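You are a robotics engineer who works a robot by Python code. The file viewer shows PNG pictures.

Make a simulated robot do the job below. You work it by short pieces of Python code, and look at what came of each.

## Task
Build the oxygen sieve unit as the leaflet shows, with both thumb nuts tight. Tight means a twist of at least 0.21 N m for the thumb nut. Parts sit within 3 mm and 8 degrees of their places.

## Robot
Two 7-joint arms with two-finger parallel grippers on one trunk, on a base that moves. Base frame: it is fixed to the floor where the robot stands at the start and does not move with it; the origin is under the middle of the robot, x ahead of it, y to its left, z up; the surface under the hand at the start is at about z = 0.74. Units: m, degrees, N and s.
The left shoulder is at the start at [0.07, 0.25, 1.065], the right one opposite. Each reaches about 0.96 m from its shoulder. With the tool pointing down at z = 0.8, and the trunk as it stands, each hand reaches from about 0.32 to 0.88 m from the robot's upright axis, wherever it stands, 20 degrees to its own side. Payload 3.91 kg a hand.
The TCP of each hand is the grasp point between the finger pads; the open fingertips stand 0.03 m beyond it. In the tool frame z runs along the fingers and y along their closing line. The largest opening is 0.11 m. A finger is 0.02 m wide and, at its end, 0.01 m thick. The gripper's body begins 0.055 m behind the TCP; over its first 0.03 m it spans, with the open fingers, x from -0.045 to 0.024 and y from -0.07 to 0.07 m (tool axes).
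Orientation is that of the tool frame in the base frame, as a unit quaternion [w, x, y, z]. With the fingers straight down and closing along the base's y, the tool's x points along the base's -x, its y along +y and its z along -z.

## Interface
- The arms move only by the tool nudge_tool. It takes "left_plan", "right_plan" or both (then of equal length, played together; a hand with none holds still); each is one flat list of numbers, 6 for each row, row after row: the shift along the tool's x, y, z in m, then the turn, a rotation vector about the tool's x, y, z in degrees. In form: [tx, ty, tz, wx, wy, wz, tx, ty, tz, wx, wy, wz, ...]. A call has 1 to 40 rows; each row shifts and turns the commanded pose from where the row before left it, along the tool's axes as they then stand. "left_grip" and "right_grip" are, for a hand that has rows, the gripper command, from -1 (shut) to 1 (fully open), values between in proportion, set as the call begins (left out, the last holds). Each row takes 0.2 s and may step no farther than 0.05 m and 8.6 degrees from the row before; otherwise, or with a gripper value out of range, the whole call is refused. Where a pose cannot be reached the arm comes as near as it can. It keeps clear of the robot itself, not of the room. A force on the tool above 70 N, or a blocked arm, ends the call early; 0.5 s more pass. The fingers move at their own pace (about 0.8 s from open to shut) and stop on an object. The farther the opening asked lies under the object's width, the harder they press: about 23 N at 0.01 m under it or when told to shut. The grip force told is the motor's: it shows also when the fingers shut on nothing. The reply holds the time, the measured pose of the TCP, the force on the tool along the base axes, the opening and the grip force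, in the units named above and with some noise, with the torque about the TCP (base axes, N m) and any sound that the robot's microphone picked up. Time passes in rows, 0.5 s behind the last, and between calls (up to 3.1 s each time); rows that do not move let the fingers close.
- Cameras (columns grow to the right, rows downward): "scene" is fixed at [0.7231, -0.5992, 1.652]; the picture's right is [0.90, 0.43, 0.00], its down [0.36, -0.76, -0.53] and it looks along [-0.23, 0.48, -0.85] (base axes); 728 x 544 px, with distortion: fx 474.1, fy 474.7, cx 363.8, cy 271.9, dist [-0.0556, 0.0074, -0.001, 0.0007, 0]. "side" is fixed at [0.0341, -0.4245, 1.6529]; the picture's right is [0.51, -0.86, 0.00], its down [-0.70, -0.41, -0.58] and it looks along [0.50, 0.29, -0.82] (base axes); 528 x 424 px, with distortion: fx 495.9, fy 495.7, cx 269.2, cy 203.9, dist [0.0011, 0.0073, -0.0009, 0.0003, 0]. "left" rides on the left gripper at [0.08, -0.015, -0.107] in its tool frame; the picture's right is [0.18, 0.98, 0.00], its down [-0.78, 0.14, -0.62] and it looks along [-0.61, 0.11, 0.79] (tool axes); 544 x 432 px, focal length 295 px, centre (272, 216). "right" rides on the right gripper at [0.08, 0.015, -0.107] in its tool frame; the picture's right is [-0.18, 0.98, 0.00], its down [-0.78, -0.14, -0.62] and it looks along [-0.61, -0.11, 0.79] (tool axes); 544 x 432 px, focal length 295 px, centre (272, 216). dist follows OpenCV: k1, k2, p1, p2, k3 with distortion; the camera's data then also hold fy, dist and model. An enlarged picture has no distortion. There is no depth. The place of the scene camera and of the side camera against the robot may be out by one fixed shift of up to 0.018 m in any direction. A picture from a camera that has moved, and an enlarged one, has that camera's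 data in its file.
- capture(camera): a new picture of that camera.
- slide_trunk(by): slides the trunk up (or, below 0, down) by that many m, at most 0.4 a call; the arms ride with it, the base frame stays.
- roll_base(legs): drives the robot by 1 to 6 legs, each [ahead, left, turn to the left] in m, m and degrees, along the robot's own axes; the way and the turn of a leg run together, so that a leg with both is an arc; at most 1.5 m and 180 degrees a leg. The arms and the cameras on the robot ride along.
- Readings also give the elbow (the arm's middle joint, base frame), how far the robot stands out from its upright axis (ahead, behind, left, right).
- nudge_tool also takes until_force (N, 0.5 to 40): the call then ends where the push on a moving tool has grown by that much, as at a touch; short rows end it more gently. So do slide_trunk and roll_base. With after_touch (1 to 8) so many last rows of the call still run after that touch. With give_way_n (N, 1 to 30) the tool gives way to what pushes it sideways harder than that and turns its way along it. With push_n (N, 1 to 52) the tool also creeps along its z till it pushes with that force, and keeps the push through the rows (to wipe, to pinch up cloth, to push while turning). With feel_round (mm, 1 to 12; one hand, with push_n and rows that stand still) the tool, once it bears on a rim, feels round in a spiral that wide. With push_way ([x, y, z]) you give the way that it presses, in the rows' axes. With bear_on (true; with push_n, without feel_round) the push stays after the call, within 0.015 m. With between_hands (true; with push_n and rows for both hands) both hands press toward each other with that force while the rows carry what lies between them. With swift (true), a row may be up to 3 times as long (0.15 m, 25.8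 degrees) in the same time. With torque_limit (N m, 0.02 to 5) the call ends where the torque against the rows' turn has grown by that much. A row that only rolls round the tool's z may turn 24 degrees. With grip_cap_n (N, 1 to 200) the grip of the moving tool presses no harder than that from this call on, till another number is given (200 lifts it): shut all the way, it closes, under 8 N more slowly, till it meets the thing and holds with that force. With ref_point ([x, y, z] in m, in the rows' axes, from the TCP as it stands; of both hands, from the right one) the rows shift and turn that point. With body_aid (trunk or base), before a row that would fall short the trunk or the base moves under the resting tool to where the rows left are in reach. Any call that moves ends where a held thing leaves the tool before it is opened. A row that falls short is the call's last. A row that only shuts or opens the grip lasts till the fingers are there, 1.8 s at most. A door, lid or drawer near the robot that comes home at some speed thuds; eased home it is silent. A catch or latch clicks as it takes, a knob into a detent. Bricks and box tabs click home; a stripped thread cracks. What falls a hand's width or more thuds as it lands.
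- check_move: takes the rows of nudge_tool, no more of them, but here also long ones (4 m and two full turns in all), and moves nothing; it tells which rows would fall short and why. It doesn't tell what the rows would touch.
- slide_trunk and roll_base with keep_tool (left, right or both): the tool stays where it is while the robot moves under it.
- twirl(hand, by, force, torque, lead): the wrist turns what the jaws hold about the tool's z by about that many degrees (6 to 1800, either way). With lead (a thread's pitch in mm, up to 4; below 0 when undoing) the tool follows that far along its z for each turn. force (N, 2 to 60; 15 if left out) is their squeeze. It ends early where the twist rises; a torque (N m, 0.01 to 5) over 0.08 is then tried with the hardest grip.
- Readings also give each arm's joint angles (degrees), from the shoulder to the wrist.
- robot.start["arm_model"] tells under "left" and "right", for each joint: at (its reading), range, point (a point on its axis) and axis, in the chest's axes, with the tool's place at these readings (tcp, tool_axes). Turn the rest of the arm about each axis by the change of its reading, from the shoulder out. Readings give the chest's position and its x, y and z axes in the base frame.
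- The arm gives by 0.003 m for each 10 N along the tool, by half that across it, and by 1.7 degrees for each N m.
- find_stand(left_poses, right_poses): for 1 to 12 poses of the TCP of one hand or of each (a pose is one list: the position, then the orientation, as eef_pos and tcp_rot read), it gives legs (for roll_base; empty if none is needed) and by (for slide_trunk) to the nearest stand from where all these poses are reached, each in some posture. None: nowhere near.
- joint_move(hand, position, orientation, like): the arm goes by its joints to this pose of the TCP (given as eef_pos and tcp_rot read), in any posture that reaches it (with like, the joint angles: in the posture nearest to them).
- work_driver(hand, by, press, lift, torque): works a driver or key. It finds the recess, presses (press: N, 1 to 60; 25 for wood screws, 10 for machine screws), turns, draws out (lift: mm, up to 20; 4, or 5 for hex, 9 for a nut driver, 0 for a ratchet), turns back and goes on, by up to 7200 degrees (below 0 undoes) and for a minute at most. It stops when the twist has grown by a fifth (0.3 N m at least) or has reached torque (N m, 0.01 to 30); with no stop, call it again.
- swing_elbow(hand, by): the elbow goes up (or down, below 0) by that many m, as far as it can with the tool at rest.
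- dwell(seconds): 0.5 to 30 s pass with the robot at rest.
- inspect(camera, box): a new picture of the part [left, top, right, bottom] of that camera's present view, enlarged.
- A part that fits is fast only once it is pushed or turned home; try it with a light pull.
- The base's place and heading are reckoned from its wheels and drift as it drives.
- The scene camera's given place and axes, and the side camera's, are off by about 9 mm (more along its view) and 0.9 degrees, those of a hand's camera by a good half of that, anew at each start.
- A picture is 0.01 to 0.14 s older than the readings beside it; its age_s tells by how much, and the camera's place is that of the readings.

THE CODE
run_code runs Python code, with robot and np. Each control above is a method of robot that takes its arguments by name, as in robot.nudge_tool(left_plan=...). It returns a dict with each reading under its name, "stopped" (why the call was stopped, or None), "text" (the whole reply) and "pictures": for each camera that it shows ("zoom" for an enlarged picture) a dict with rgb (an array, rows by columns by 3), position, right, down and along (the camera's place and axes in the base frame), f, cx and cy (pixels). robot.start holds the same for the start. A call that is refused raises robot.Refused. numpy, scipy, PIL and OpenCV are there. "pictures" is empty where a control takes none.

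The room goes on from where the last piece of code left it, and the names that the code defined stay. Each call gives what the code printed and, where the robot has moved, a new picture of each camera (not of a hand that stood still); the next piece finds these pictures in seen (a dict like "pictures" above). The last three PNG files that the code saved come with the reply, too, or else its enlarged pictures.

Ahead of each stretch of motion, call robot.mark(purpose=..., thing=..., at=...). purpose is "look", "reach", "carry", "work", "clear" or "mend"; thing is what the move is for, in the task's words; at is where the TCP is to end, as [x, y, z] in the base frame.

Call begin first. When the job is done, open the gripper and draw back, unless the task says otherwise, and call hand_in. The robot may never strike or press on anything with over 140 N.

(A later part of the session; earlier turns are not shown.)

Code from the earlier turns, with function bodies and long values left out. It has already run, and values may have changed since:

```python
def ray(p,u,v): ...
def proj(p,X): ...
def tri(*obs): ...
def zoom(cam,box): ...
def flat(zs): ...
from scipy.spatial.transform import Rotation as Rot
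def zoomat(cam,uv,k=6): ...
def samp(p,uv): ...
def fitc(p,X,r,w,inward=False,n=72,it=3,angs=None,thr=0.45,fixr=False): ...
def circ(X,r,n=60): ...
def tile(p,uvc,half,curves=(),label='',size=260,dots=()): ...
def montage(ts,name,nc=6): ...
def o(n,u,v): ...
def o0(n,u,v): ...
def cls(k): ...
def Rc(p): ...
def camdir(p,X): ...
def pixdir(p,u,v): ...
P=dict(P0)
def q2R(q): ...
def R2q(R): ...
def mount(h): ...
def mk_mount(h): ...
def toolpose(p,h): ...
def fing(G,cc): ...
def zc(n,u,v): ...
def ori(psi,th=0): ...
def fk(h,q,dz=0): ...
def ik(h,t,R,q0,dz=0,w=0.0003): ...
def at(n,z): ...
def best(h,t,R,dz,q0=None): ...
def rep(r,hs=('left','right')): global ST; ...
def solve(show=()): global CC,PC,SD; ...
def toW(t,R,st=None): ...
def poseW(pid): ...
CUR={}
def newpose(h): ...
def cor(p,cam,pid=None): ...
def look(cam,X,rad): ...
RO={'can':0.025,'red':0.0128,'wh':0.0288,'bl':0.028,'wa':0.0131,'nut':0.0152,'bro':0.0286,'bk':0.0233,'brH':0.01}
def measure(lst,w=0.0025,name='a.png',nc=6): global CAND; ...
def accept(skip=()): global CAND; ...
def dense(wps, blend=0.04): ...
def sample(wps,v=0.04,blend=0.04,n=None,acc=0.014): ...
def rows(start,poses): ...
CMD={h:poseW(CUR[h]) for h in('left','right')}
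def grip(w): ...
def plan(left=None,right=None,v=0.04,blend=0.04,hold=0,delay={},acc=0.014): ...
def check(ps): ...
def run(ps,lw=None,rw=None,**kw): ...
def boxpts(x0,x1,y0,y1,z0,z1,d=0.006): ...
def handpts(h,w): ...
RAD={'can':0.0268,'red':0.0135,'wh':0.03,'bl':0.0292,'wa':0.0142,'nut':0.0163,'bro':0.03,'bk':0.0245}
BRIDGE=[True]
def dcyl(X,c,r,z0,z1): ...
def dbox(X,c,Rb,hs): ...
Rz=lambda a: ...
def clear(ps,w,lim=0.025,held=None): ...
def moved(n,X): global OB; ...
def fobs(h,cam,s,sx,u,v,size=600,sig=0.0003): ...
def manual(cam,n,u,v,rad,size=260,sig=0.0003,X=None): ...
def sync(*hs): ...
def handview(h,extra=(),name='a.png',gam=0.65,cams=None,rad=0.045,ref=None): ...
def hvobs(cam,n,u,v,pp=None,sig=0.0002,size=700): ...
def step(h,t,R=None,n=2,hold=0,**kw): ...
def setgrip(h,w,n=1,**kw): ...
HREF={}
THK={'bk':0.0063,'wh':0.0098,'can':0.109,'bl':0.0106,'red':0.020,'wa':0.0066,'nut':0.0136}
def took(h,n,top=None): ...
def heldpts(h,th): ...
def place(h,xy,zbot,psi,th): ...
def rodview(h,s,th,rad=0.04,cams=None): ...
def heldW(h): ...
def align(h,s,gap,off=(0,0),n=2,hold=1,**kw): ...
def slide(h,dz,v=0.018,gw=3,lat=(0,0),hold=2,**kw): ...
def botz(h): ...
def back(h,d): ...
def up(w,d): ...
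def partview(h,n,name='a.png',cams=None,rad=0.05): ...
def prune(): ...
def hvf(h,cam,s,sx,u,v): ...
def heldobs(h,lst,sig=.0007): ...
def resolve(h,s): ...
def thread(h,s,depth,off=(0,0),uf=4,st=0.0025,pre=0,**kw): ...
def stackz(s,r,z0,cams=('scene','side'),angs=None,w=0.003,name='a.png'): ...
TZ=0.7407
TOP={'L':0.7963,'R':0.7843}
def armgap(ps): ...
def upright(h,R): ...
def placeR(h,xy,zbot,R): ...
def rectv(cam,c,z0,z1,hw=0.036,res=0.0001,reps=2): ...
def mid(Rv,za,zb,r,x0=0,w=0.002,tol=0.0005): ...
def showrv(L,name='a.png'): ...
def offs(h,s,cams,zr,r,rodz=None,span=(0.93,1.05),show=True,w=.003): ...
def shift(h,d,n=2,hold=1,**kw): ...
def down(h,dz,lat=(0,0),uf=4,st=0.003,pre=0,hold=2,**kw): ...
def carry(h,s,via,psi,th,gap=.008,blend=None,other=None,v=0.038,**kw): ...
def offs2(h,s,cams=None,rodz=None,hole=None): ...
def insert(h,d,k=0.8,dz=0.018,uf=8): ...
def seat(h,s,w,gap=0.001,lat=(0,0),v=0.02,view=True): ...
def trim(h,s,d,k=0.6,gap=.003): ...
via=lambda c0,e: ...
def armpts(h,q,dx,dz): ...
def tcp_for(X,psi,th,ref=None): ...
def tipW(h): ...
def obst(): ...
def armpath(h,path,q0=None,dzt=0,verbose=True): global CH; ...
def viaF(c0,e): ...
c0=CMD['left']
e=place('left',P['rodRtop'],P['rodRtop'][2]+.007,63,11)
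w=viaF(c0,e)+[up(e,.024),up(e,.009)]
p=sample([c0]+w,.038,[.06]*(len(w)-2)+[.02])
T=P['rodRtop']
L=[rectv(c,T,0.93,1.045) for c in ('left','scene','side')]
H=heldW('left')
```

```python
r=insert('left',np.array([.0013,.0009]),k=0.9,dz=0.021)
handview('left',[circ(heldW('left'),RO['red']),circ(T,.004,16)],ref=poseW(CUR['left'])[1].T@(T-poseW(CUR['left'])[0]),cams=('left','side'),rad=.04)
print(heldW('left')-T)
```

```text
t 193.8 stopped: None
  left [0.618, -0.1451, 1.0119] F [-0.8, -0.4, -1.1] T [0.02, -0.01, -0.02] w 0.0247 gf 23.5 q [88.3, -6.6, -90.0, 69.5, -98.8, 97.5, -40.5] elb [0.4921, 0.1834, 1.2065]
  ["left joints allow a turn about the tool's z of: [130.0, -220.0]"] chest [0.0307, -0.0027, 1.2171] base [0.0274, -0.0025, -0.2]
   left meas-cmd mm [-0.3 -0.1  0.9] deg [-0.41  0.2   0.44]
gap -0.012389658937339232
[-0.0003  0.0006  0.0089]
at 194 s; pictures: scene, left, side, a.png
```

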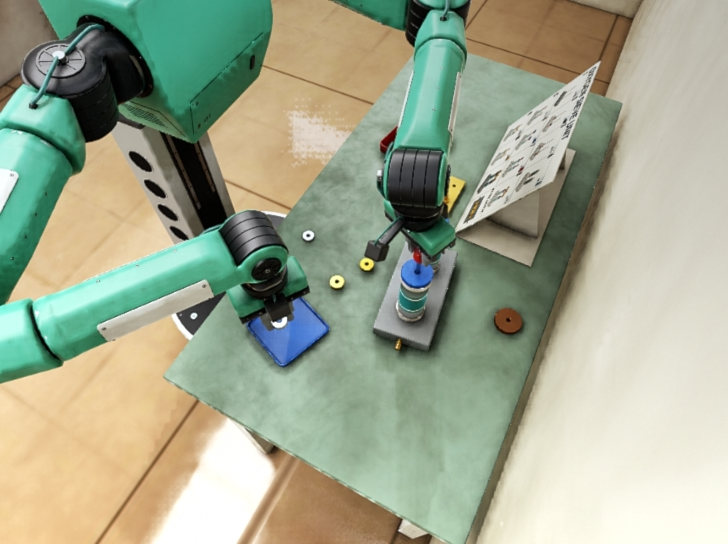

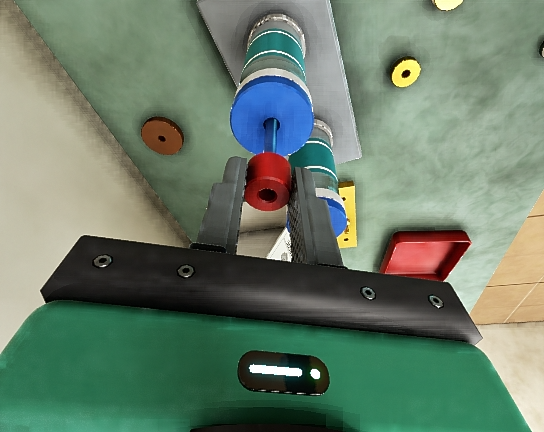

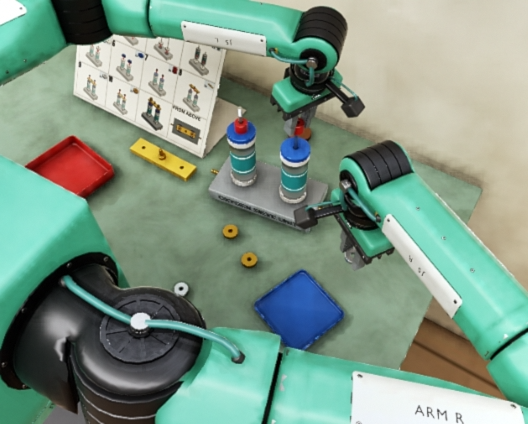

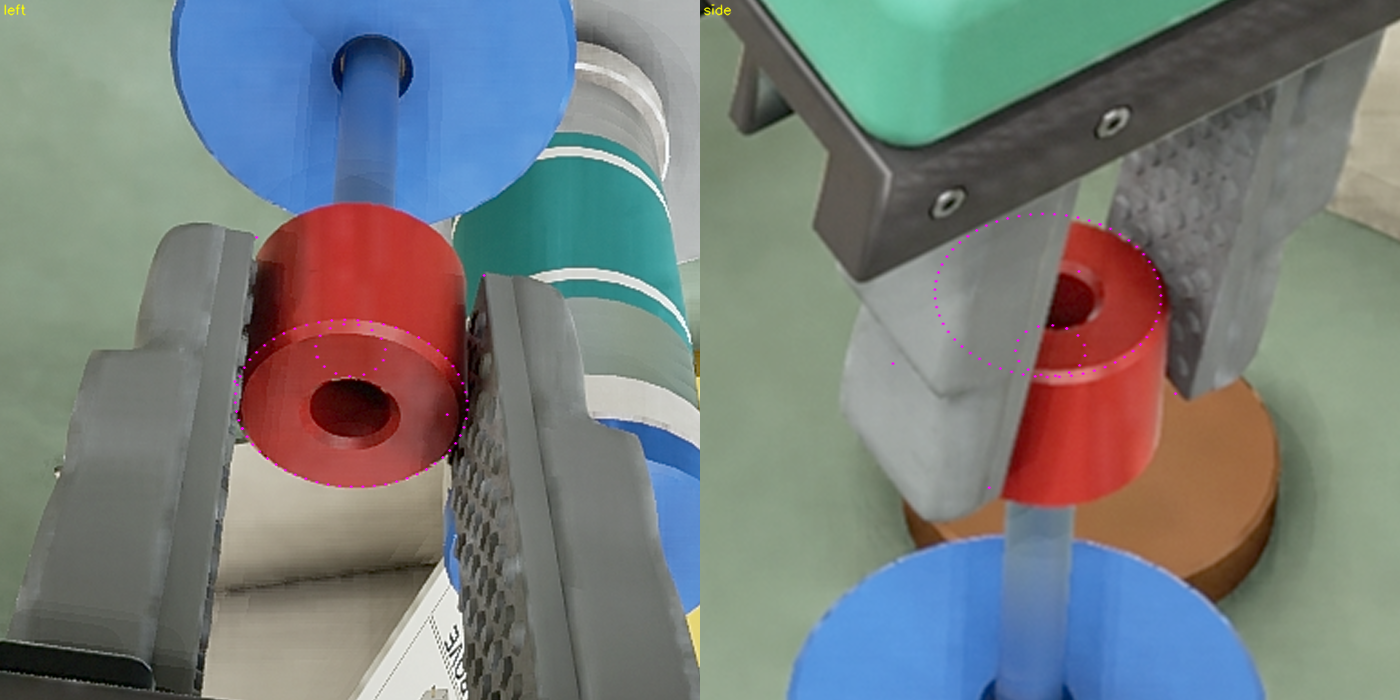

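```python
seat('left','R',0.060)
print(TOP)
```

```text
clear left ['fing-rodR 7.9', 'fing-stackR 4.0']
t 195.5 stopped: None
  left [0.618, -0.1451, 0.9652] F [-0.2, -0.6, 0.8] T [0.0, -0.01, 0.01] w 0.0247 gf 23.4 q [84.9, -7.0, -92.7, 68.5, -101.0, 94.1, -40.5] elb [0.4898, 0.1807, 1.1827]
  ["left joints allow a turn about the tool's z of: [130.0, -220.0]"] chest [0.0307, -0.0027, 1.217] base [0.0274, -0.0025, -0.2]
   left meas-cmd mm [ 0.6 -0.1  0.5] deg [-0.35  0.1   0.44]
gap 0.0010379176360796327 [ 0.0007  0.0006 -0.0386]
t 196.2 stopped: None
  left [0.6181, -0.145, 0.9651] F [0.6, 0.8, 0.4] T [-0.01, -0.01, -0.03] w 0.06 gf 0.0 q [84.8, -7.0, -92.8, 68.4, -101.0, 94.1, -40.6] elb [0.491, 0.1805, 1.1806]
  ["left joints allow a turn about the tool's z of: [130.0, -220.0]"] chest [0.0307, -0.0027, 1.2171] base [0.0274, -0.0025, -0.2]
   left meas-cmd mm [0.7 0.  0.4] deg [-0.28  0.17  0.45]
{'L': 0.9514, 'R': 0.9514}
at 196 s; pictures: scene, left, side, a.png
```

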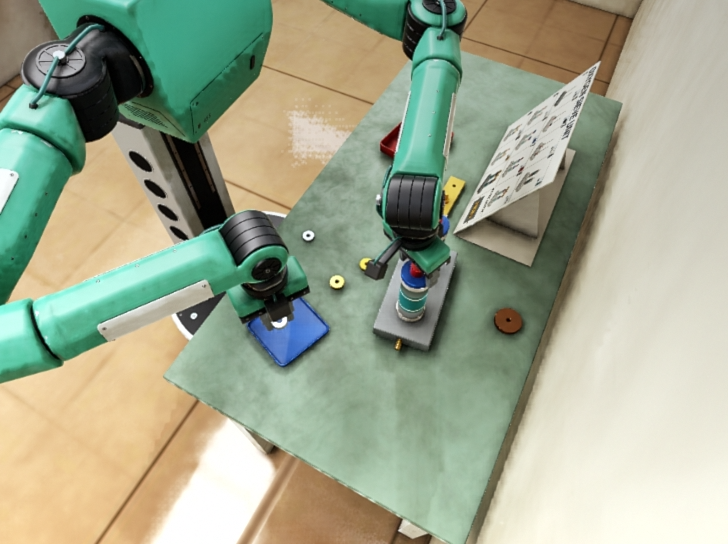

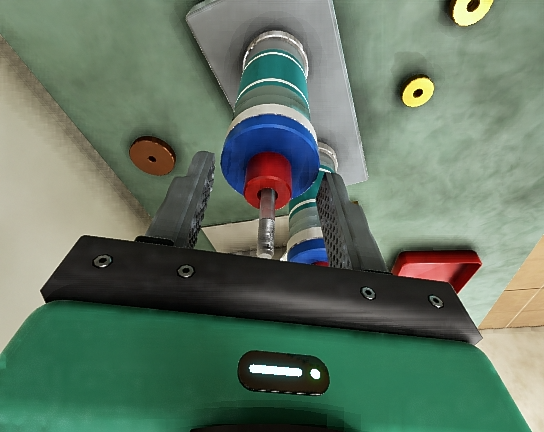

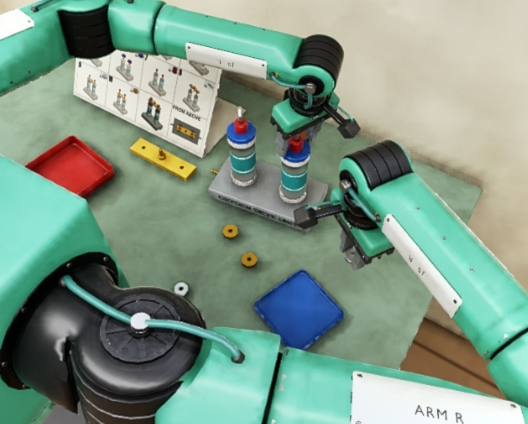

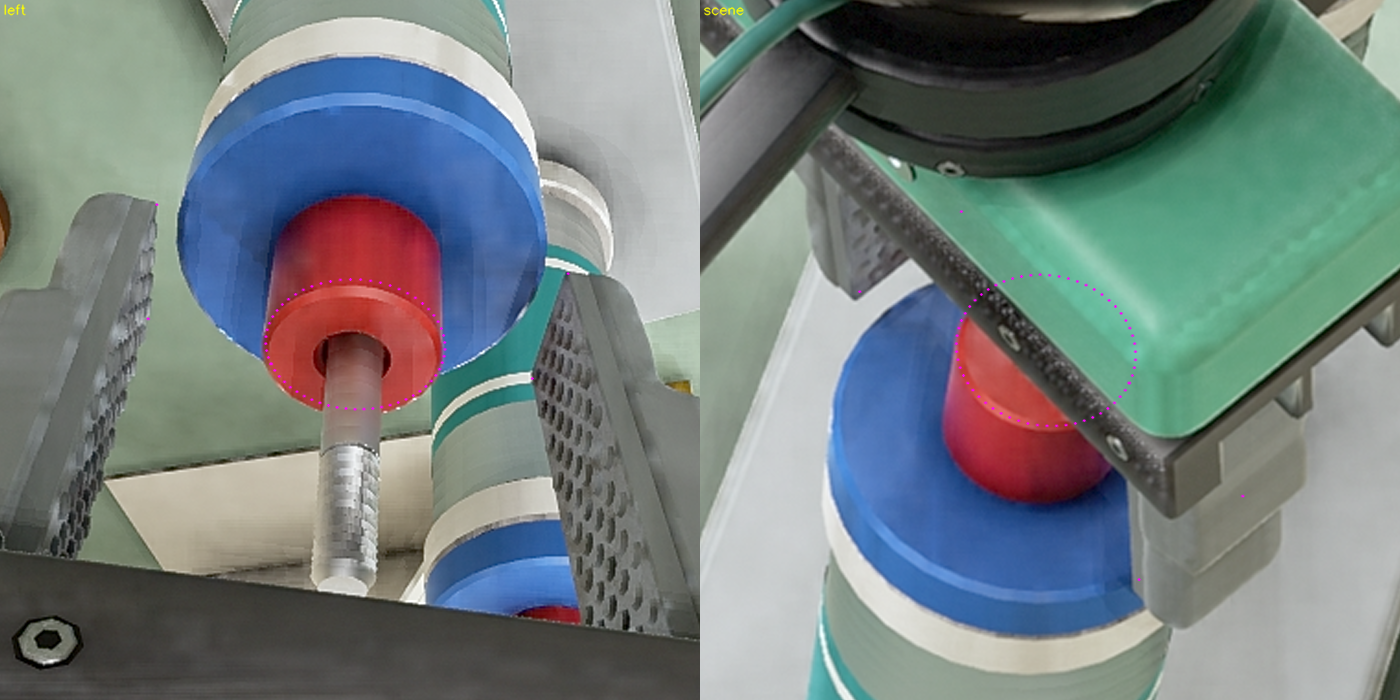

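```python
P['brC']=(P['brH1']+P['brH2'])/2
dv=P['brH1']-P['brH2'];psiB=np.degrees(np.arctan2(dv[1],dv[0]))
dr=P['rodLtop']-P['rodRtop'];psiRod=np.degrees(np.arctan2(dr[1],dr[0]))
print(P['brC'],psiB,np.linalg.norm(dv),psiRod,np.linalg.norm(dr))
measure([('side','brH1'),('side','brH2'),('scene','brH1')])
gB=tcp_for(at('brC',TZ+.003),psiB,0)
c0=CMD['left']
w=[(c0[0]+[0,0,.085],c0[1]),(np.array([.585,.02,1.055]),ori(76,5)),(np.array([.572,.17,.98]),gB[1]),up(gB,.09),up(gB,.042)]
ps=plan(left=w,v=0.04,blend={'left':[.03,.06,.06,.03]})
clear(ps,0.06,lim=0.04);armgap(ps);check(ps);armpath('left',ps['left'][::2]);
```

```text
[0.5785 0.1861 0.7545] 87.2375860677722 0.11611351708185269 95.7928703337511 0.11608051602296386
0 side brH1 d [0.13 0.09] rh 4.81 0.07 ro 10.00 0.00 o-h [0. 0.]
1 side brH2 d [-0.04 -0.04] rh 4.84 0.05 ro 10.00 0.00 o-h [0. 0.]
2 scene brH1 d [-0.09 -0.01] rh 4.84 0.07 ro 10.00 0.00 o-h [0. 0.]
clear left ['fing-rodL 31.0', 'fing-rodR 24.9', 'fing-stackR 4.1', 'fing-bridge 17.8', 'fing-leaflet 30.6', 'body-rodR 29.9']
hands apart 0.058
rows [18] every row is in reach
(array([ 0.617, -0.143,  0.975]), array([  85.,   -7.,  -93.,   68., -101.,   95.,  -41.]), np.float64(0.0), array([0.489, 0.177, 1.186]), array([ 0.6  , -0.176,  1.162]), {'leaflet': 0.305, 'rodL': 0.186, 'rodR': 0.174, 'stackL': 0.222, 'wall': 0.3})
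(array([ 0.616, -0.141,  1.034]), array([ 90.,  -7., -89.,  69., -98.,  99., -41.]), np.float64(0.0), array([0.491, 0.181, 1.217]), array([ 0.6  , -0.174,  1.221]), {'leaflet': 0.33, 'rodL': 0.233, 'rodR': 0.231, 'stackL': 0.27, 'wall': 0.3})
(array([ 0.604, -0.08 ,  1.052]), array([ 90.,   3., -87.,  81., -95., 100., -34.]), np.float64(0.0), array([0.497, 0.251, 1.22 ]), array([ 0.593, -0.106,  1.24 ]), {'leaflet': 0.325, 'rodL': 0.247, 'rodR': 0.252, 'stackL': 0.285, 'wall': 0.307})
(array([ 0.59 , -0.003,  1.052]), array([ 89.,  15., -85.,  93., -94., 100., -28.]), np.float64(0.0), array([0.488, 0.335, 1.212]), array([ 0.584, -0.022,  1.241]), {'leaflet': 0.318, 'rodL': 0.25, 'rodR': 0.277, 'stackL': 0.289, 'wall': 0.316})
(array([0.581, 0.07 , 1.03 ]), array([ 86.,  27., -85., 102., -94.,  97., -26.]), np.float64(0.0), array([0.462, 0.41 , 1.195]), array([0.578, 0.059, 1.22 ]), {'leaflet': 0.297, 'rodL': 0.244, 'rodR': 0.304, 'stackL': 0.279, 'wall': 0.322})
(array([0.575, 0.138, 0.993]), array([ 82.,  37., -85., 107., -96.,  93., -26.]), np.float64(0.0), array([0.425, 0.474, 1.175]), array([0.574, 0.135, 1.183]), {'leaflet': 0.271, 'rodL': 0.25, 'rodR': 0.335, 'stackL': 0.276, 'wall': 0.326})
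(array([0.575, 0.176, 0.934]), array([  77.,   42.,  -88.,  107., -101.,   87.,  -28.]), np.float64(0.0), array([0.4  , 0.501, 1.15 ]), array([0.575, 0.176, 1.124]), {'leaflet': 0.237, 'rodL': 0.24, 'rodR': 0.342, 'stackL': 0.256, 'wall': 0.325})
(array([0.578, 0.185, 0.861]), array([  72.,   42.,  -91.,  103., -106.,   80.,  -30.]), np.float64(0.0), array([0.393, 0.499, 1.119]), array([0.578, 0.185, 1.051]), {'leaflet': 0.198, 'rodL': 0.217, 'rodR': 0.33, 'stackL': 0.219, 'wall': 0.322})
(array([0.578, 0.186, 0.82 ]), array([  69.,   40.,  -93.,  100., -109.,   77.,  -31.]), np.float64(0.0), array([0.392, 0.493, 1.101]), array([0.578, 0.186, 1.01 ]), {'leaflet': 0.178, 'rodL': 0.21, 'rodR': 0.326, 'stackL': 0.2, 'wall': 0.322})
at 196 s; pictures: scene, side, a.png
```

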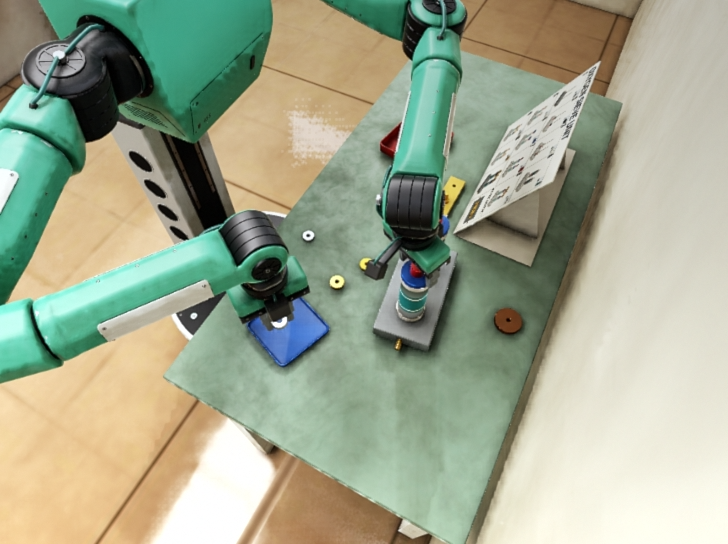

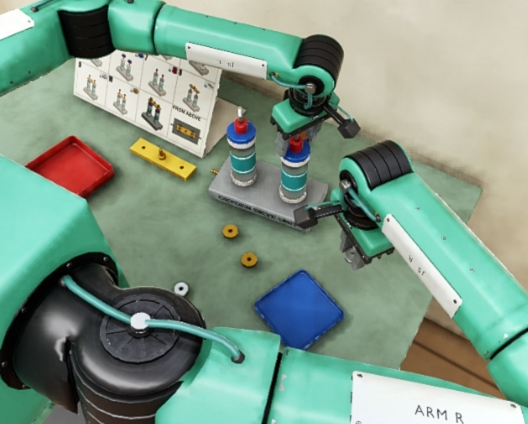

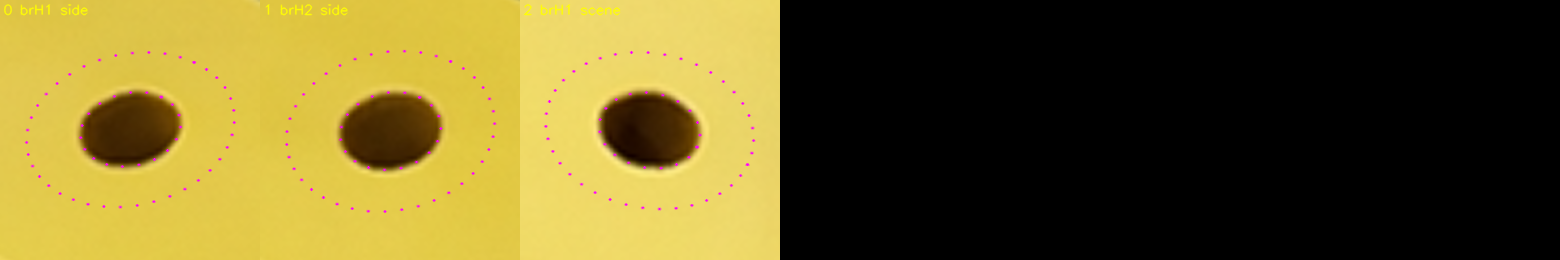

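```python
accept()
robot.mark(purpose='reach',thing='yellow bridge',at=gB[0].tolist())
r=run(ps)
measure([('left','brH1'),('left','brH2')])
```

```text
t 200.1 stopped: None
  left [0.5768, 0.186, 0.8142] F [-0.5, -1.5, -0.4] T [0.0, -0.03, -0.04] w 0.06 gf 0.0 q [67.4, 40.9, -91.7, 100.1, -110.0, 77.1, -30.5] elb [0.3917, 0.4925, 1.0978]
  ["left joints allow a turn about the tool's z of: [140.0, -210.0]"] chest [0.0293, -0.0026, 1.2172] base [0.0274, -0.0025, -0.2]
   left meas-cmd mm [-3.1  2.3  0.3] deg [-0.06  0.15  0.22]
0 left brH1 d [0.19 2.06] rh 5.03 0.10 ro 10.00 0.00 o-h [0. 0.]
1 left brH2 d [-0.12  1.8 ] rh 4.91 0.05 ro 10.00 0.00 o-h [0. 0.]
at 200 s; pictures: scene, left, side, a.png
```

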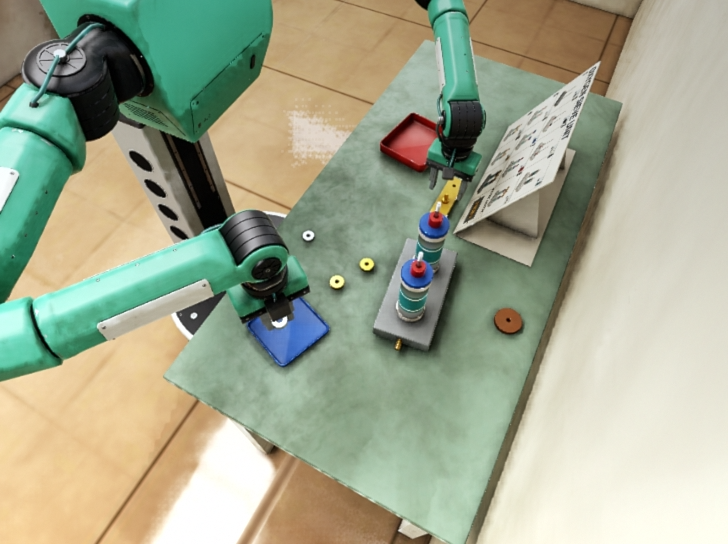

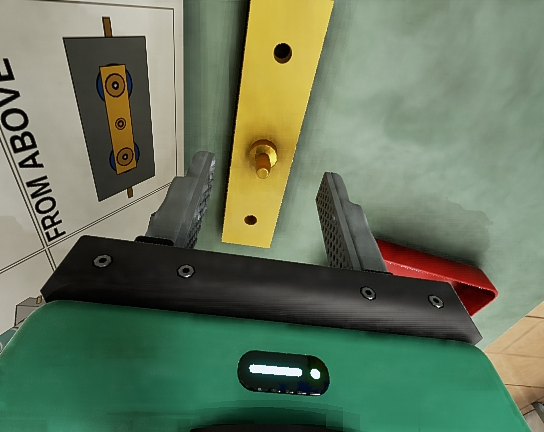

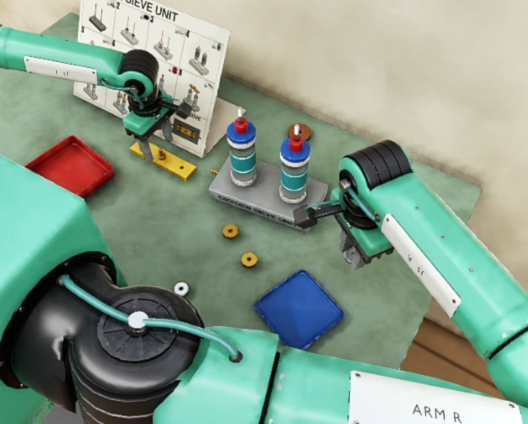

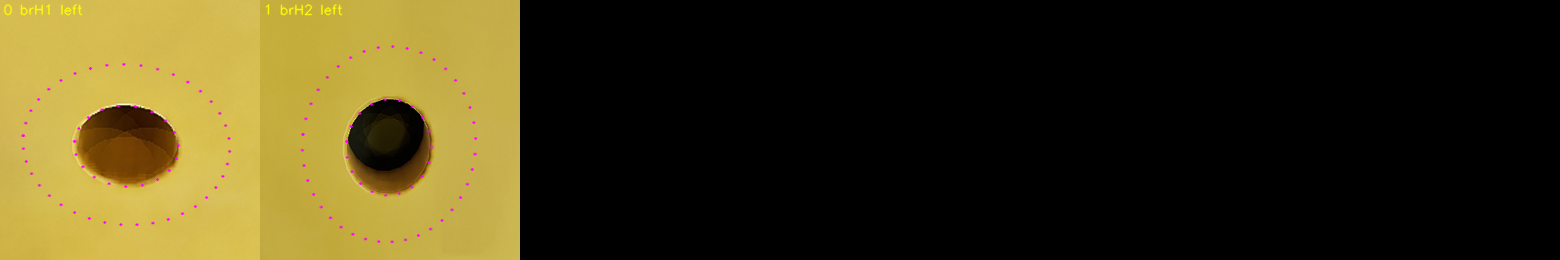

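```python
accept();prune();solve(['brH1','brH2'])
P['brC']=(P['brH1']+P['brH2'])/2
print(poseW(CUR['left'])[0]-CMD['left'][0])
t,R=poseW(CUR['left']);CMD['left']=(0.5*(t+CMD['left'][0]),CMD['left'][1])
gB=tcp_for(at('brC',TZ+.0035),psiB,0)
ps=plan(left=[gB],v=0.018,acc=0.008,hold=1)
clear(ps,0.06,lim=0.03)
r=run(ps)
print(tipW('left')-P['brC'])
measure([('left','brH2')])
```

```text
cost 89.4 n 203 rms mm 0.135
brH1 [0.5813 0.2441 0.7545] [0.6 0.6 0.4]
brH2 [0.5756 0.1281 0.7545] [0.6 0.5 0.4]
[-0.0032  0.0008 -0.0001]
clear left ['fing-table 2.3', 'fing-bridge 9.5', 'fing-leaflet 11.0', 'body-leaflet 25.9']
t 201.7 stopped: None
  left [0.5803, 0.1841, 0.772] F [0.4, 0.0, 0.5] T [0.01, 0.0, -0.01] w 0.06 gf 0.0 q [64.2, 39.0, -92.9, 95.7, -112.5, 73.6, -31.6] elb [0.3873, 0.4826, 1.0766]
  ["left joints allow a turn about the tool's z of: [140.0, -240.0]"] chest [0.0292, -0.0027, 1.2172] base [0.0274, -0.0025, -0.2]
   left meas-cmd mm [-1.2 -1.6  1. ] deg [0.06 0.24 0.31]
[-0.0013 -0.0016 -0.0093]
0 left brH2 d [-1.13  0.06] rh 5.02 0.08 ro 10.00 0.00 o-h [0. 0.]
at 202 s; pictures: scene, left, side, a.png
```

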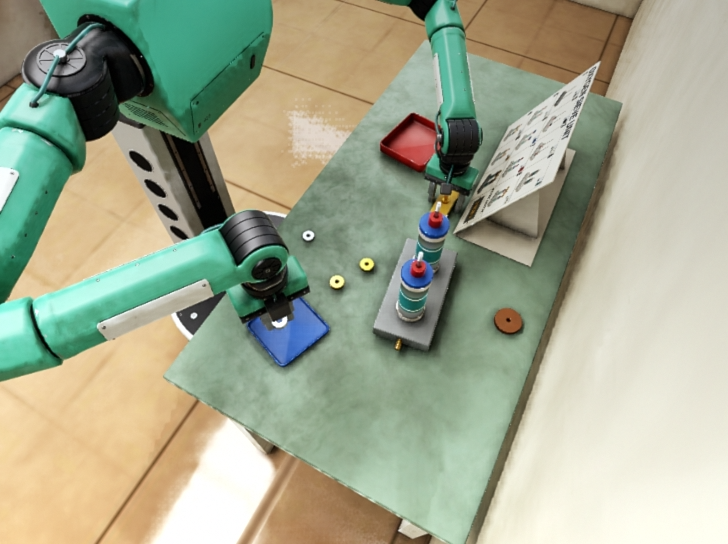

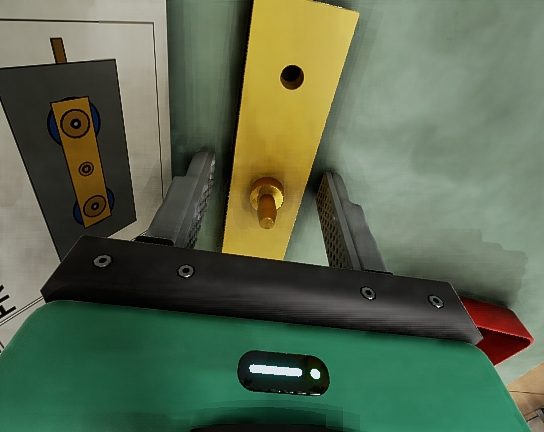

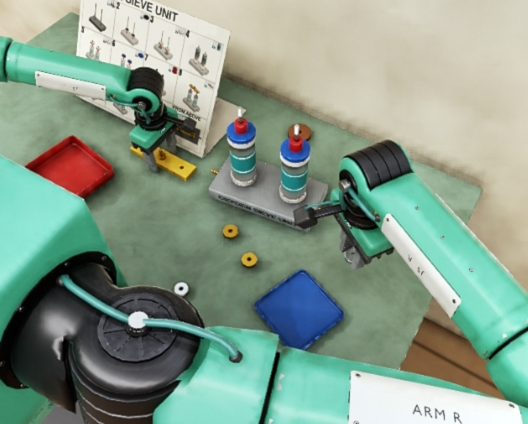

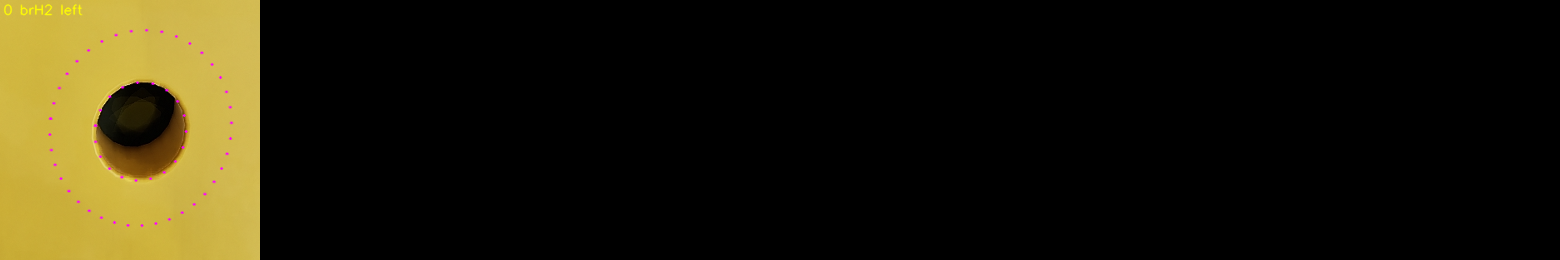

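```python
accept();prune();solve()
r=setgrip('left',0.026)
measure([('left','brH2'),('side','brH2'),('side','brH1')])
```

```text
cost 90.6 n 204 rms mm 0.135
t 202.3 stopped: None
  left [0.5794, 0.1841, 0.772] F [0.2, 1.4, -0.2] T [0.01, -0.06, -0.01] w 0.0396 gf 23.3 q [64.2, 39.2, -92.8, 95.8, -112.5, 73.3, -31.7] elb [0.3871, 0.4833, 1.0772]
  ["left joints allow a turn about the tool's z of: [140.0, -240.0]"] chest [0.0293, -0.0025, 1.2172] base [0.0274, -0.0025, -0.2]
   left meas-cmd mm [-0.2 -0.4 -0.1] deg [-0.22  0.13  0.38]
0 left brH2 d [-0.07 -0.01] rh 4.95 0.06 ro 10.00 0.00 o-h [0. 0.]
1 side brH2 d [ 0.05 -0.26] rh 4.84 0.05 ro 10.00 0.00 o-h [0. 0.]
2 side brH1 d [ 0.2 -0.2] rh 9.04 0.21 ro 10.00 0.00 o-h [0. 0.]
at 202 s; pictures: scene, left, side, a.png
```

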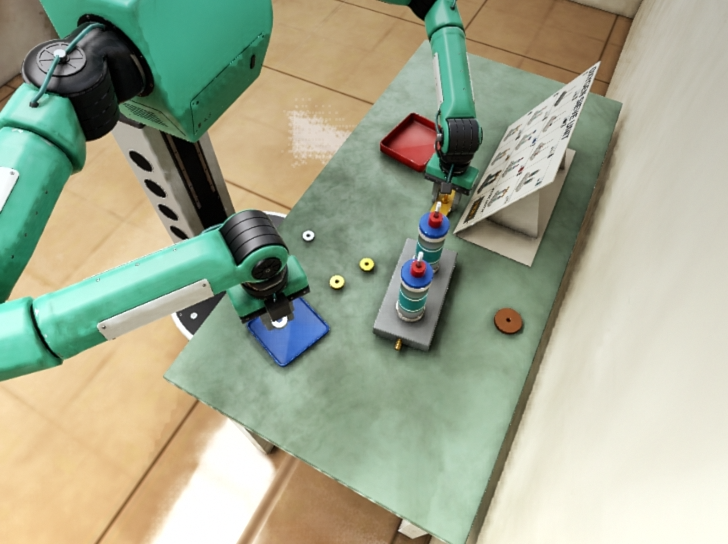

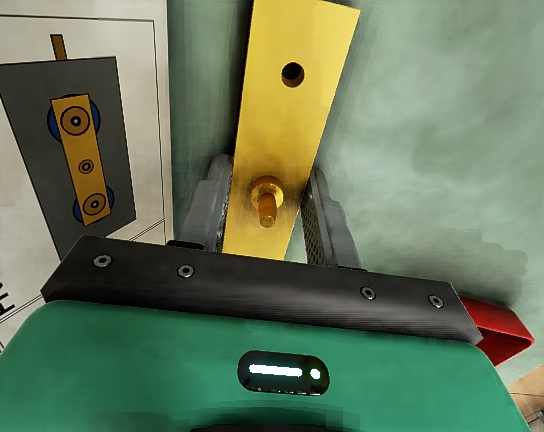

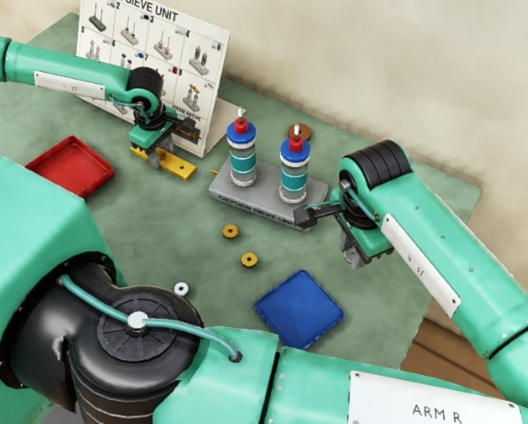

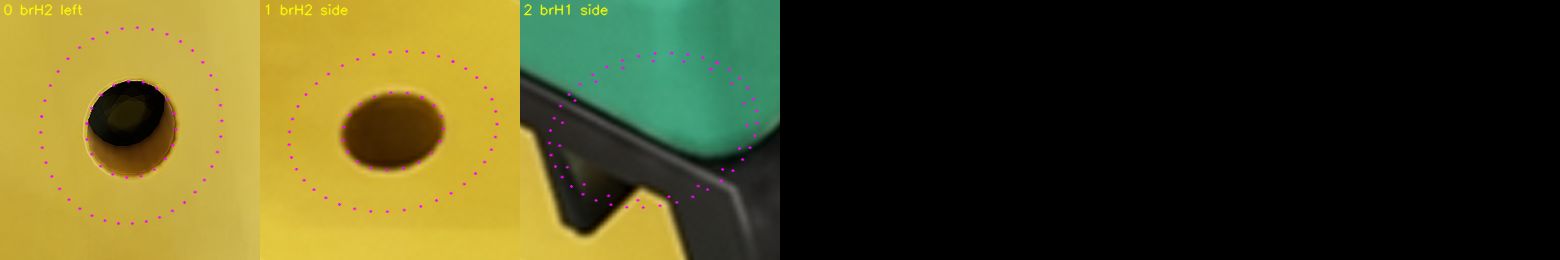

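```python
accept(skip=(1,2));prune();solve()
t,R=poseW(CUR['left'])
BH={k:R.T@(P[k]-t) for k in('brH1','brH2')};BRR=R.T@Rz(psiB-90)   # bridge axes in tool frame
print(BH,np.degrees(Rot.from_matrix(ori(psiB,0).T@R).as_rotvec()))
BTH=P['brH1'][2]-TZ;print(BTH)
BC=(BH['brH1']+BH['brH2'])/2
def brpts():
    X=boxpts(-.02,.02,-.085,.085,-BTH,0,.004)
    return BC+X@BRR.T
def brplace(zbot):
    m=(P['rodLtop']+P['rodRtop'])/2
    R=Rz(psiRod-90)@BRR.T
    return np.array([m[0],m[1],zbot+BTH])-R@BC,R
BRIDGE[0]=False
c0=CMD['left'];e=brplace(P['rodLtop'][2]+.0065)
print(e, np.degrees(Rot.from_matrix(e[1]@ori(psiRod,0).T).as_rotvec()))
w=[(c0[0]+[-.003,0,.14],c0[1]),(np.array([.585,.14,e[0][2]+.03]),ori(90,0)),(np.array([.605,-.01,e[0][2]+.04]),ori(95,0)),up(e,.024),up(e,.009)]
p=sample([c0]+w,.038,[.06,.06,.05,.02])+[up(e,.005),up(e,.002),e,e]
ps={'left':p};clear(ps,.04,lim=.04,held=brpts());armgap(ps);check(ps);armpath('left',p[::3]);
```

```text
cost 90.6 n 205 rms mm 0.134
{'brH1': array([-0.0586, -0.0006,  0.0182]), 'brH2': array([0.0576, 0.0003, 0.0186])} [-0.1151  0.2216 -0.3781]
0.013834940001191343
(array([ 0.6128, -0.0833,  1.0298]), array([[ 0.1075, -0.9942, -0.0016],
       [-0.9942, -0.1075, -0.0041],
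       [ 0.0039,  0.002 , -1.    ]])) [-0.2321  0.0922  0.3781]
clear left ['fing-table 2.3', 'fing-leaflet 20.7', 'body-leaflet 25.9', 'held-table -0.3', 'held-rodL 6.5', 'held-rodR 6.5', 'held-leaflet 29.5']
hands apart 0.168
rows [22] every row is in reach
(array([0.578, 0.186, 0.782]), array([  65.,   39.,  -93.,   96., -112.,   74.,  -32.]), np.float64(0.0), array([0.388, 0.485, 1.08 ]), array([0.578, 0.186, 0.972]), {'leaflet': 0.159, 'rodL': 0.209, 'rodR': 0.325, 'stackL': 0.188, 'wall': 0.322})
(array([0.576, 0.185, 0.876]), array([  72.,   42.,  -89.,  104., -106.,   82.,  -30.]), np.float64(0.0), array([0.391, 0.501, 1.121]), array([0.576, 0.186, 1.066]), {'leaflet': 0.207, 'rodL': 0.222, 'rodR': 0.333, 'stackL': 0.228, 'wall': 0.324})
(array([0.58 , 0.165, 0.979]), array([ 80.,  41., -85., 106., -98.,  91., -26.]), np.float64(0.0), array([0.408, 0.493, 1.165]), array([0.58 , 0.165, 1.169]), {'leaflet': 0.259, 'rodL': 0.259, 'rodR': 0.353, 'stackL': 0.281, 'wall': 0.32})
(array([0.588, 0.114, 1.056]), array([ 87.,  33., -81., 103., -91.,  97., -20.]), np.float64(0.0), array([0.441, 0.451, 1.2  ]), array([0.588, 0.114, 1.246]), {'leaflet': 0.307, 'rodL': 0.289, 'rodR': 0.359, 'stackL': 0.32, 'wall': 0.312})
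(array([0.602, 0.012, 1.068]), array([ 88.,  19., -82.,  93., -91.,  98., -12.]), np.float64(0.0), array([0.48 , 0.359, 1.209]), array([0.602, 0.012, 1.258]), {'leaflet': 0.316, 'rodL': 0.269, 'rodR': 0.306, 'stackL': 0.307, 'wall': 0.298})
(array([ 0.612, -0.077,  1.054]), array([ 88.,   6., -83.,  81., -93.,  96.,  -9.]), np.float64(0.0), array([0.495, 0.273, 1.205]), array([ 0.612, -0.077,  1.244]), {'leaflet': 0.312, 'rodL': 0.246, 'rodR': 0.26, 'stackL': 0.285, 'wall': 0.288})
(array([ 0.613, -0.083,  1.035]), array([ 87.,   6., -84.,  80., -94.,  95.,  -9.]), np.float64(0.0), array([0.495, 0.267, 1.195]), array([ 0.613, -0.083,  1.225]), {'leaflet': 0.301, 'rodL': 0.228, 'rodR': 0.24, 'stackL': 0.267, 'wall': 0.287})
(array([ 0.613, -0.083,  1.03 ]), array([ 86.,   6., -84.,  80., -95.,  94.,  -9.]), np.float64(0.0), array([0.495, 0.267, 1.193]), array([ 0.613, -0.083,  1.22 ]), {'leaflet': 0.298, 'rodL': 0.224, 'rodR': 0.235, 'stackL': 0.263, 'wall': 0.287})
at 202 s; pictures: scene, side
```

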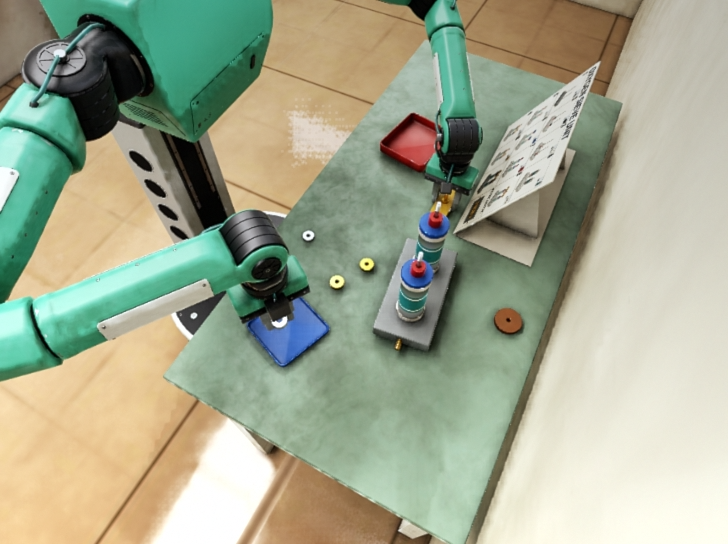

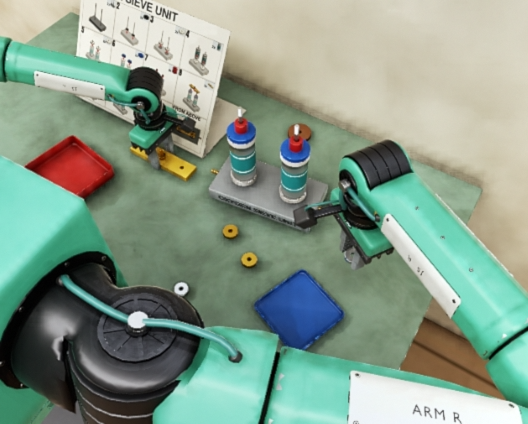

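```python
e=(e[0],ori(psiRod,0))
w=[(c0[0]+[-.003,0,.14],c0[1]),(np.array([.585,.14,e[0][2]+.03]),ori(90,0)),(np.array([.605,-.01,e[0][2]+.04]),ori(95,0)),up(e,.024),up(e,.009)]
p=sample([c0]+w,.038,[.06,.06,.05,.02])+[up(e,.005),up(e,.002),e,e]
ps={'left':p}
robot.mark(purpose='carry',thing='yellow bridge',at=brplace(.9514)[0].tolist())
r=run(ps)
def brW():
    t,R=poseW(CUR['left']);return {k:t+R@v for k,v in BH.items()}
B=brW();print(B['brH1']-P['rodLtop'],B['brH2']-P['rodRtop'])
ts=[]
for cam,k,s in(('left','brH2','R'),('scene','brH2','R'),('side','brH2','R'),('side','brH1','L')):
    X=(B[k]+P['rod%stop'%s])/2-[0,0,.01];q=look(cam,X,.035);uv=proj(q,X)[0];half=q['f']*.035/np.dot(X-q['position'],q['along'])
    ts.append(tile(q,uv,half,[circ(B[k],.005,20),circ(P['rod%stop'%s],.004,12)],cam+' '+s,size=520))
montage(ts,'a.png',2)
```

```text
t 206.8 stopped: None
  left [0.6165, -0.0867, 1.0306] F [-0.1, -0.2, -2.2] T [0.0, 0.0, -0.02] w 0.0396 gf 23.4 q [86.7, 5.8, -84.0, 80.9, -94.5, 94.7, -8.9] elb [0.4938, 0.2667, 1.1926]
  ["left joints allow a turn about the tool's z of: [160.0, -180.0]"] chest [0.0298, -0.0035, 1.2133] base [0.0274, -0.0025, -0.2]
   left meas-cmd mm [ 1.8 -0.8  0.6] deg [-0.11 -0.12  0.23]
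[ 0.002  -0.0007  0.021 ] [ 0.0017 -0.0008  0.0208]
at 207 s; pictures: scene, left, side, a.png
```

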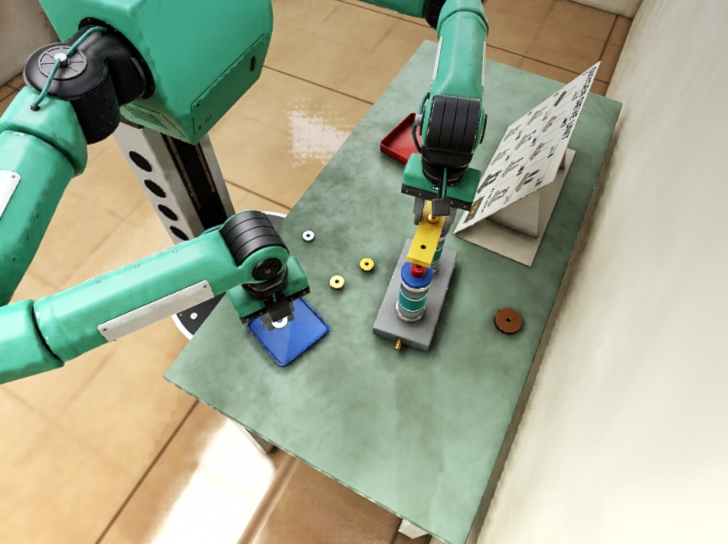

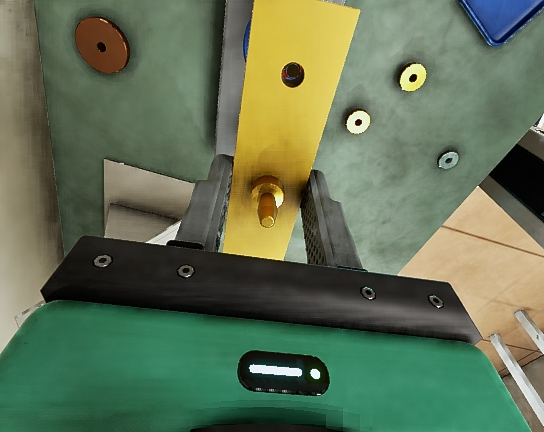

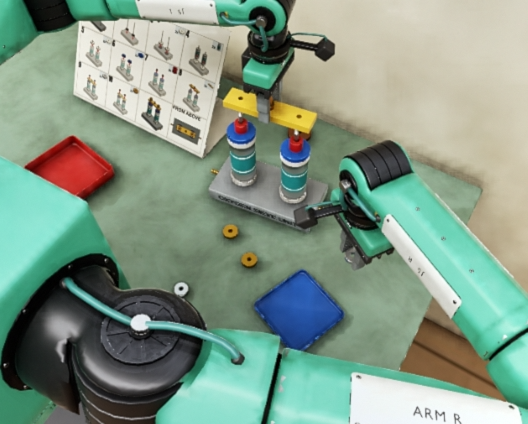

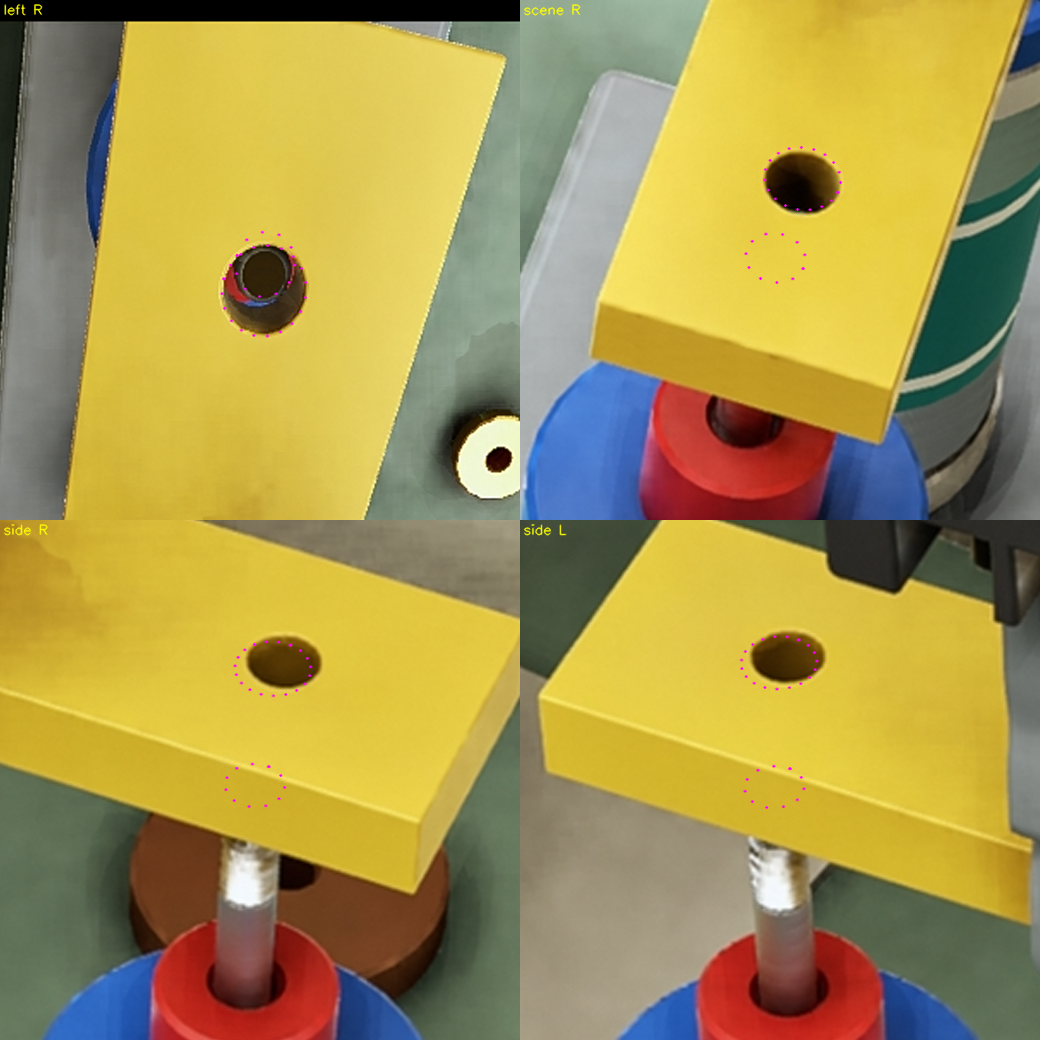

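```python
def holeray(cam,X,r=.005,w=.0025):
    p=look(cam,X,.014);Xh,rh,eh,_=fitc(p,X,r,w,inward=True);Xh,rh,eh,_=fitc(p,Xh,rh,.001,inward=True)
    d=Xh-p['position'];return p['position'],d/np.linalg.norm(d),rh,eh,p,Xh
def tri(rays):
    A=sum(np.eye(3)-np.outer(d,d) for o,d,*_ in rays);b=sum((np.eye(3)-np.outer(d,d))@o for o,d,*_ in rays)
    X=np.linalg.solve(A,b);return X,[np.linalg.norm(np.cross(X-o,d))*1e3 for o,d,*_ in rays]
def brmeas():
    B=brW()
    rs=[holeray('scene',B['brH2']),holeray('side',B['brH2']),holeray('side',B['brH1'])]
    print([(round(r_[2]*1e3,2),round(r_[3]*1e3,2)) for r_ in rs])
    XR,res=tri(rs[:2]);o,d=rs[2][:2];XL=o+d*(XR[2]+B['brH1'][2]-B['brH2'][2]-o[2])/d[2]
    print('R',(XR-P['rodRtop'])*1e3,res,'L',(XL-P['rodLtop'])*1e3,'len',np.linalg.norm(XL-XR))
    return XL,XR
XL,XR=brmeas()
for s in 'LR':
    Rv=rectv('side',P['rod%stop'%s],.93,1.045);print(s,'rod lateral in side cam',np.array(mid(Rv,.972,.980,.004))*1e3)
```

```text
[(np.float64(4.89), 0.04), (np.float64(4.87), 0.04), (np.float64(4.83), 0.05)]
R [ 2.1533 -2.2084 22.2773] [np.float64(0.1320059341470802), np.float64(0.13200593414707162)] L [ 2.1384 -1.9787 22.4926] len 0.11633943105859713
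L rod lateral in side cam [    0.2        3.6    11966.3551]
R rod lateral in side cam [    0.1        3.9    21662.7625]
at 207 s; pictures: 687_zoom.png, 688_zoom.png, 689_zoom.png
```

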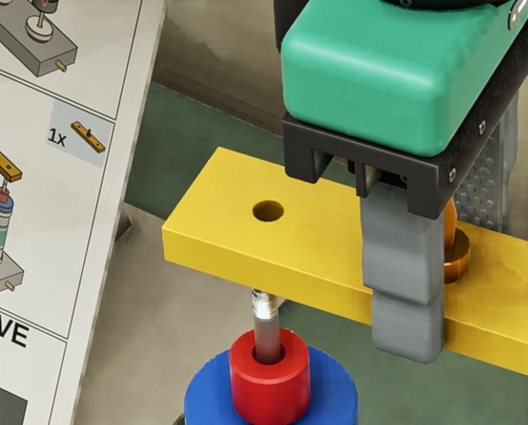

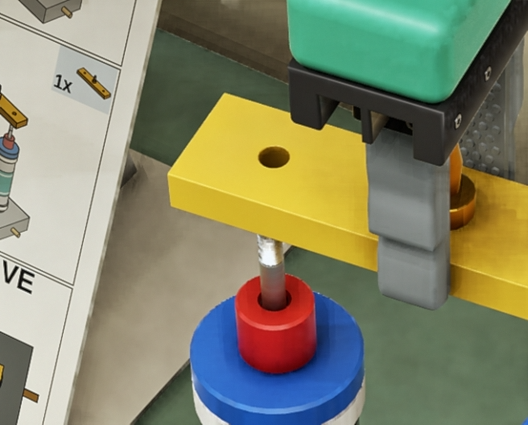

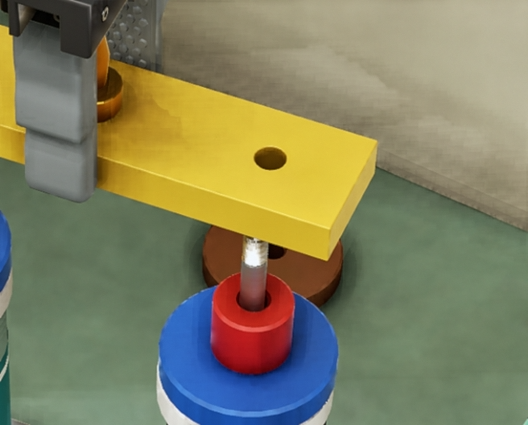

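```python
d=((XL-P['rodLtop'])+(XR-P['rodRtop']))/2
t,R=CMD['left']
r=step('left',t+np.r_[-0.9*d[:2],-(d[2]-BTH-.0032)],n=2,hold=1)
XL,XR=brmeas()
q=look('left',P['rodRtop'],.012);uv=proj(q,brW()['brH2'])[0]
montage([tile(q,uv,q['f']*.012/.11,[circ(P['rodRtop'],.004,12),circ(brW()['brH2'],.005,20)],'left',size=600)],'a.png',1)
```

```text
t 207.5 stopped: None
  left [0.6131, -0.085, 1.0234] F [0.5, -0.5, -2.7] T [-0.02, -0.01, -0.02] w 0.0396 gf 22.7 q [86.2, 6.2, -84.3, 81.7, -94.8, 94.4, -8.4] elb [0.4955, 0.2704, 1.1894]
  ["left joints allow a turn about the tool's z of: [160.0, -180.0]"] chest [0.0297, -0.0034, 1.2133] base [0.0274, -0.0025, -0.2]
   left meas-cmd mm [ 1.5 -1.4  1.6] deg [-0.12 -0.23  0.27]
[(np.float64(4.89), 0.05), (np.float64(4.86), 0.04), (np.float64(4.86), 0.05)]
R [-0.7578 -1.0347 16.9594] [np.float64(0.08003209067717046), np.float64(0.0800320906771959)] L [-0.8984 -0.9606 17.1375] len 0.11619732514876506
at 208 s; pictures: scene, left, side, a.png
```

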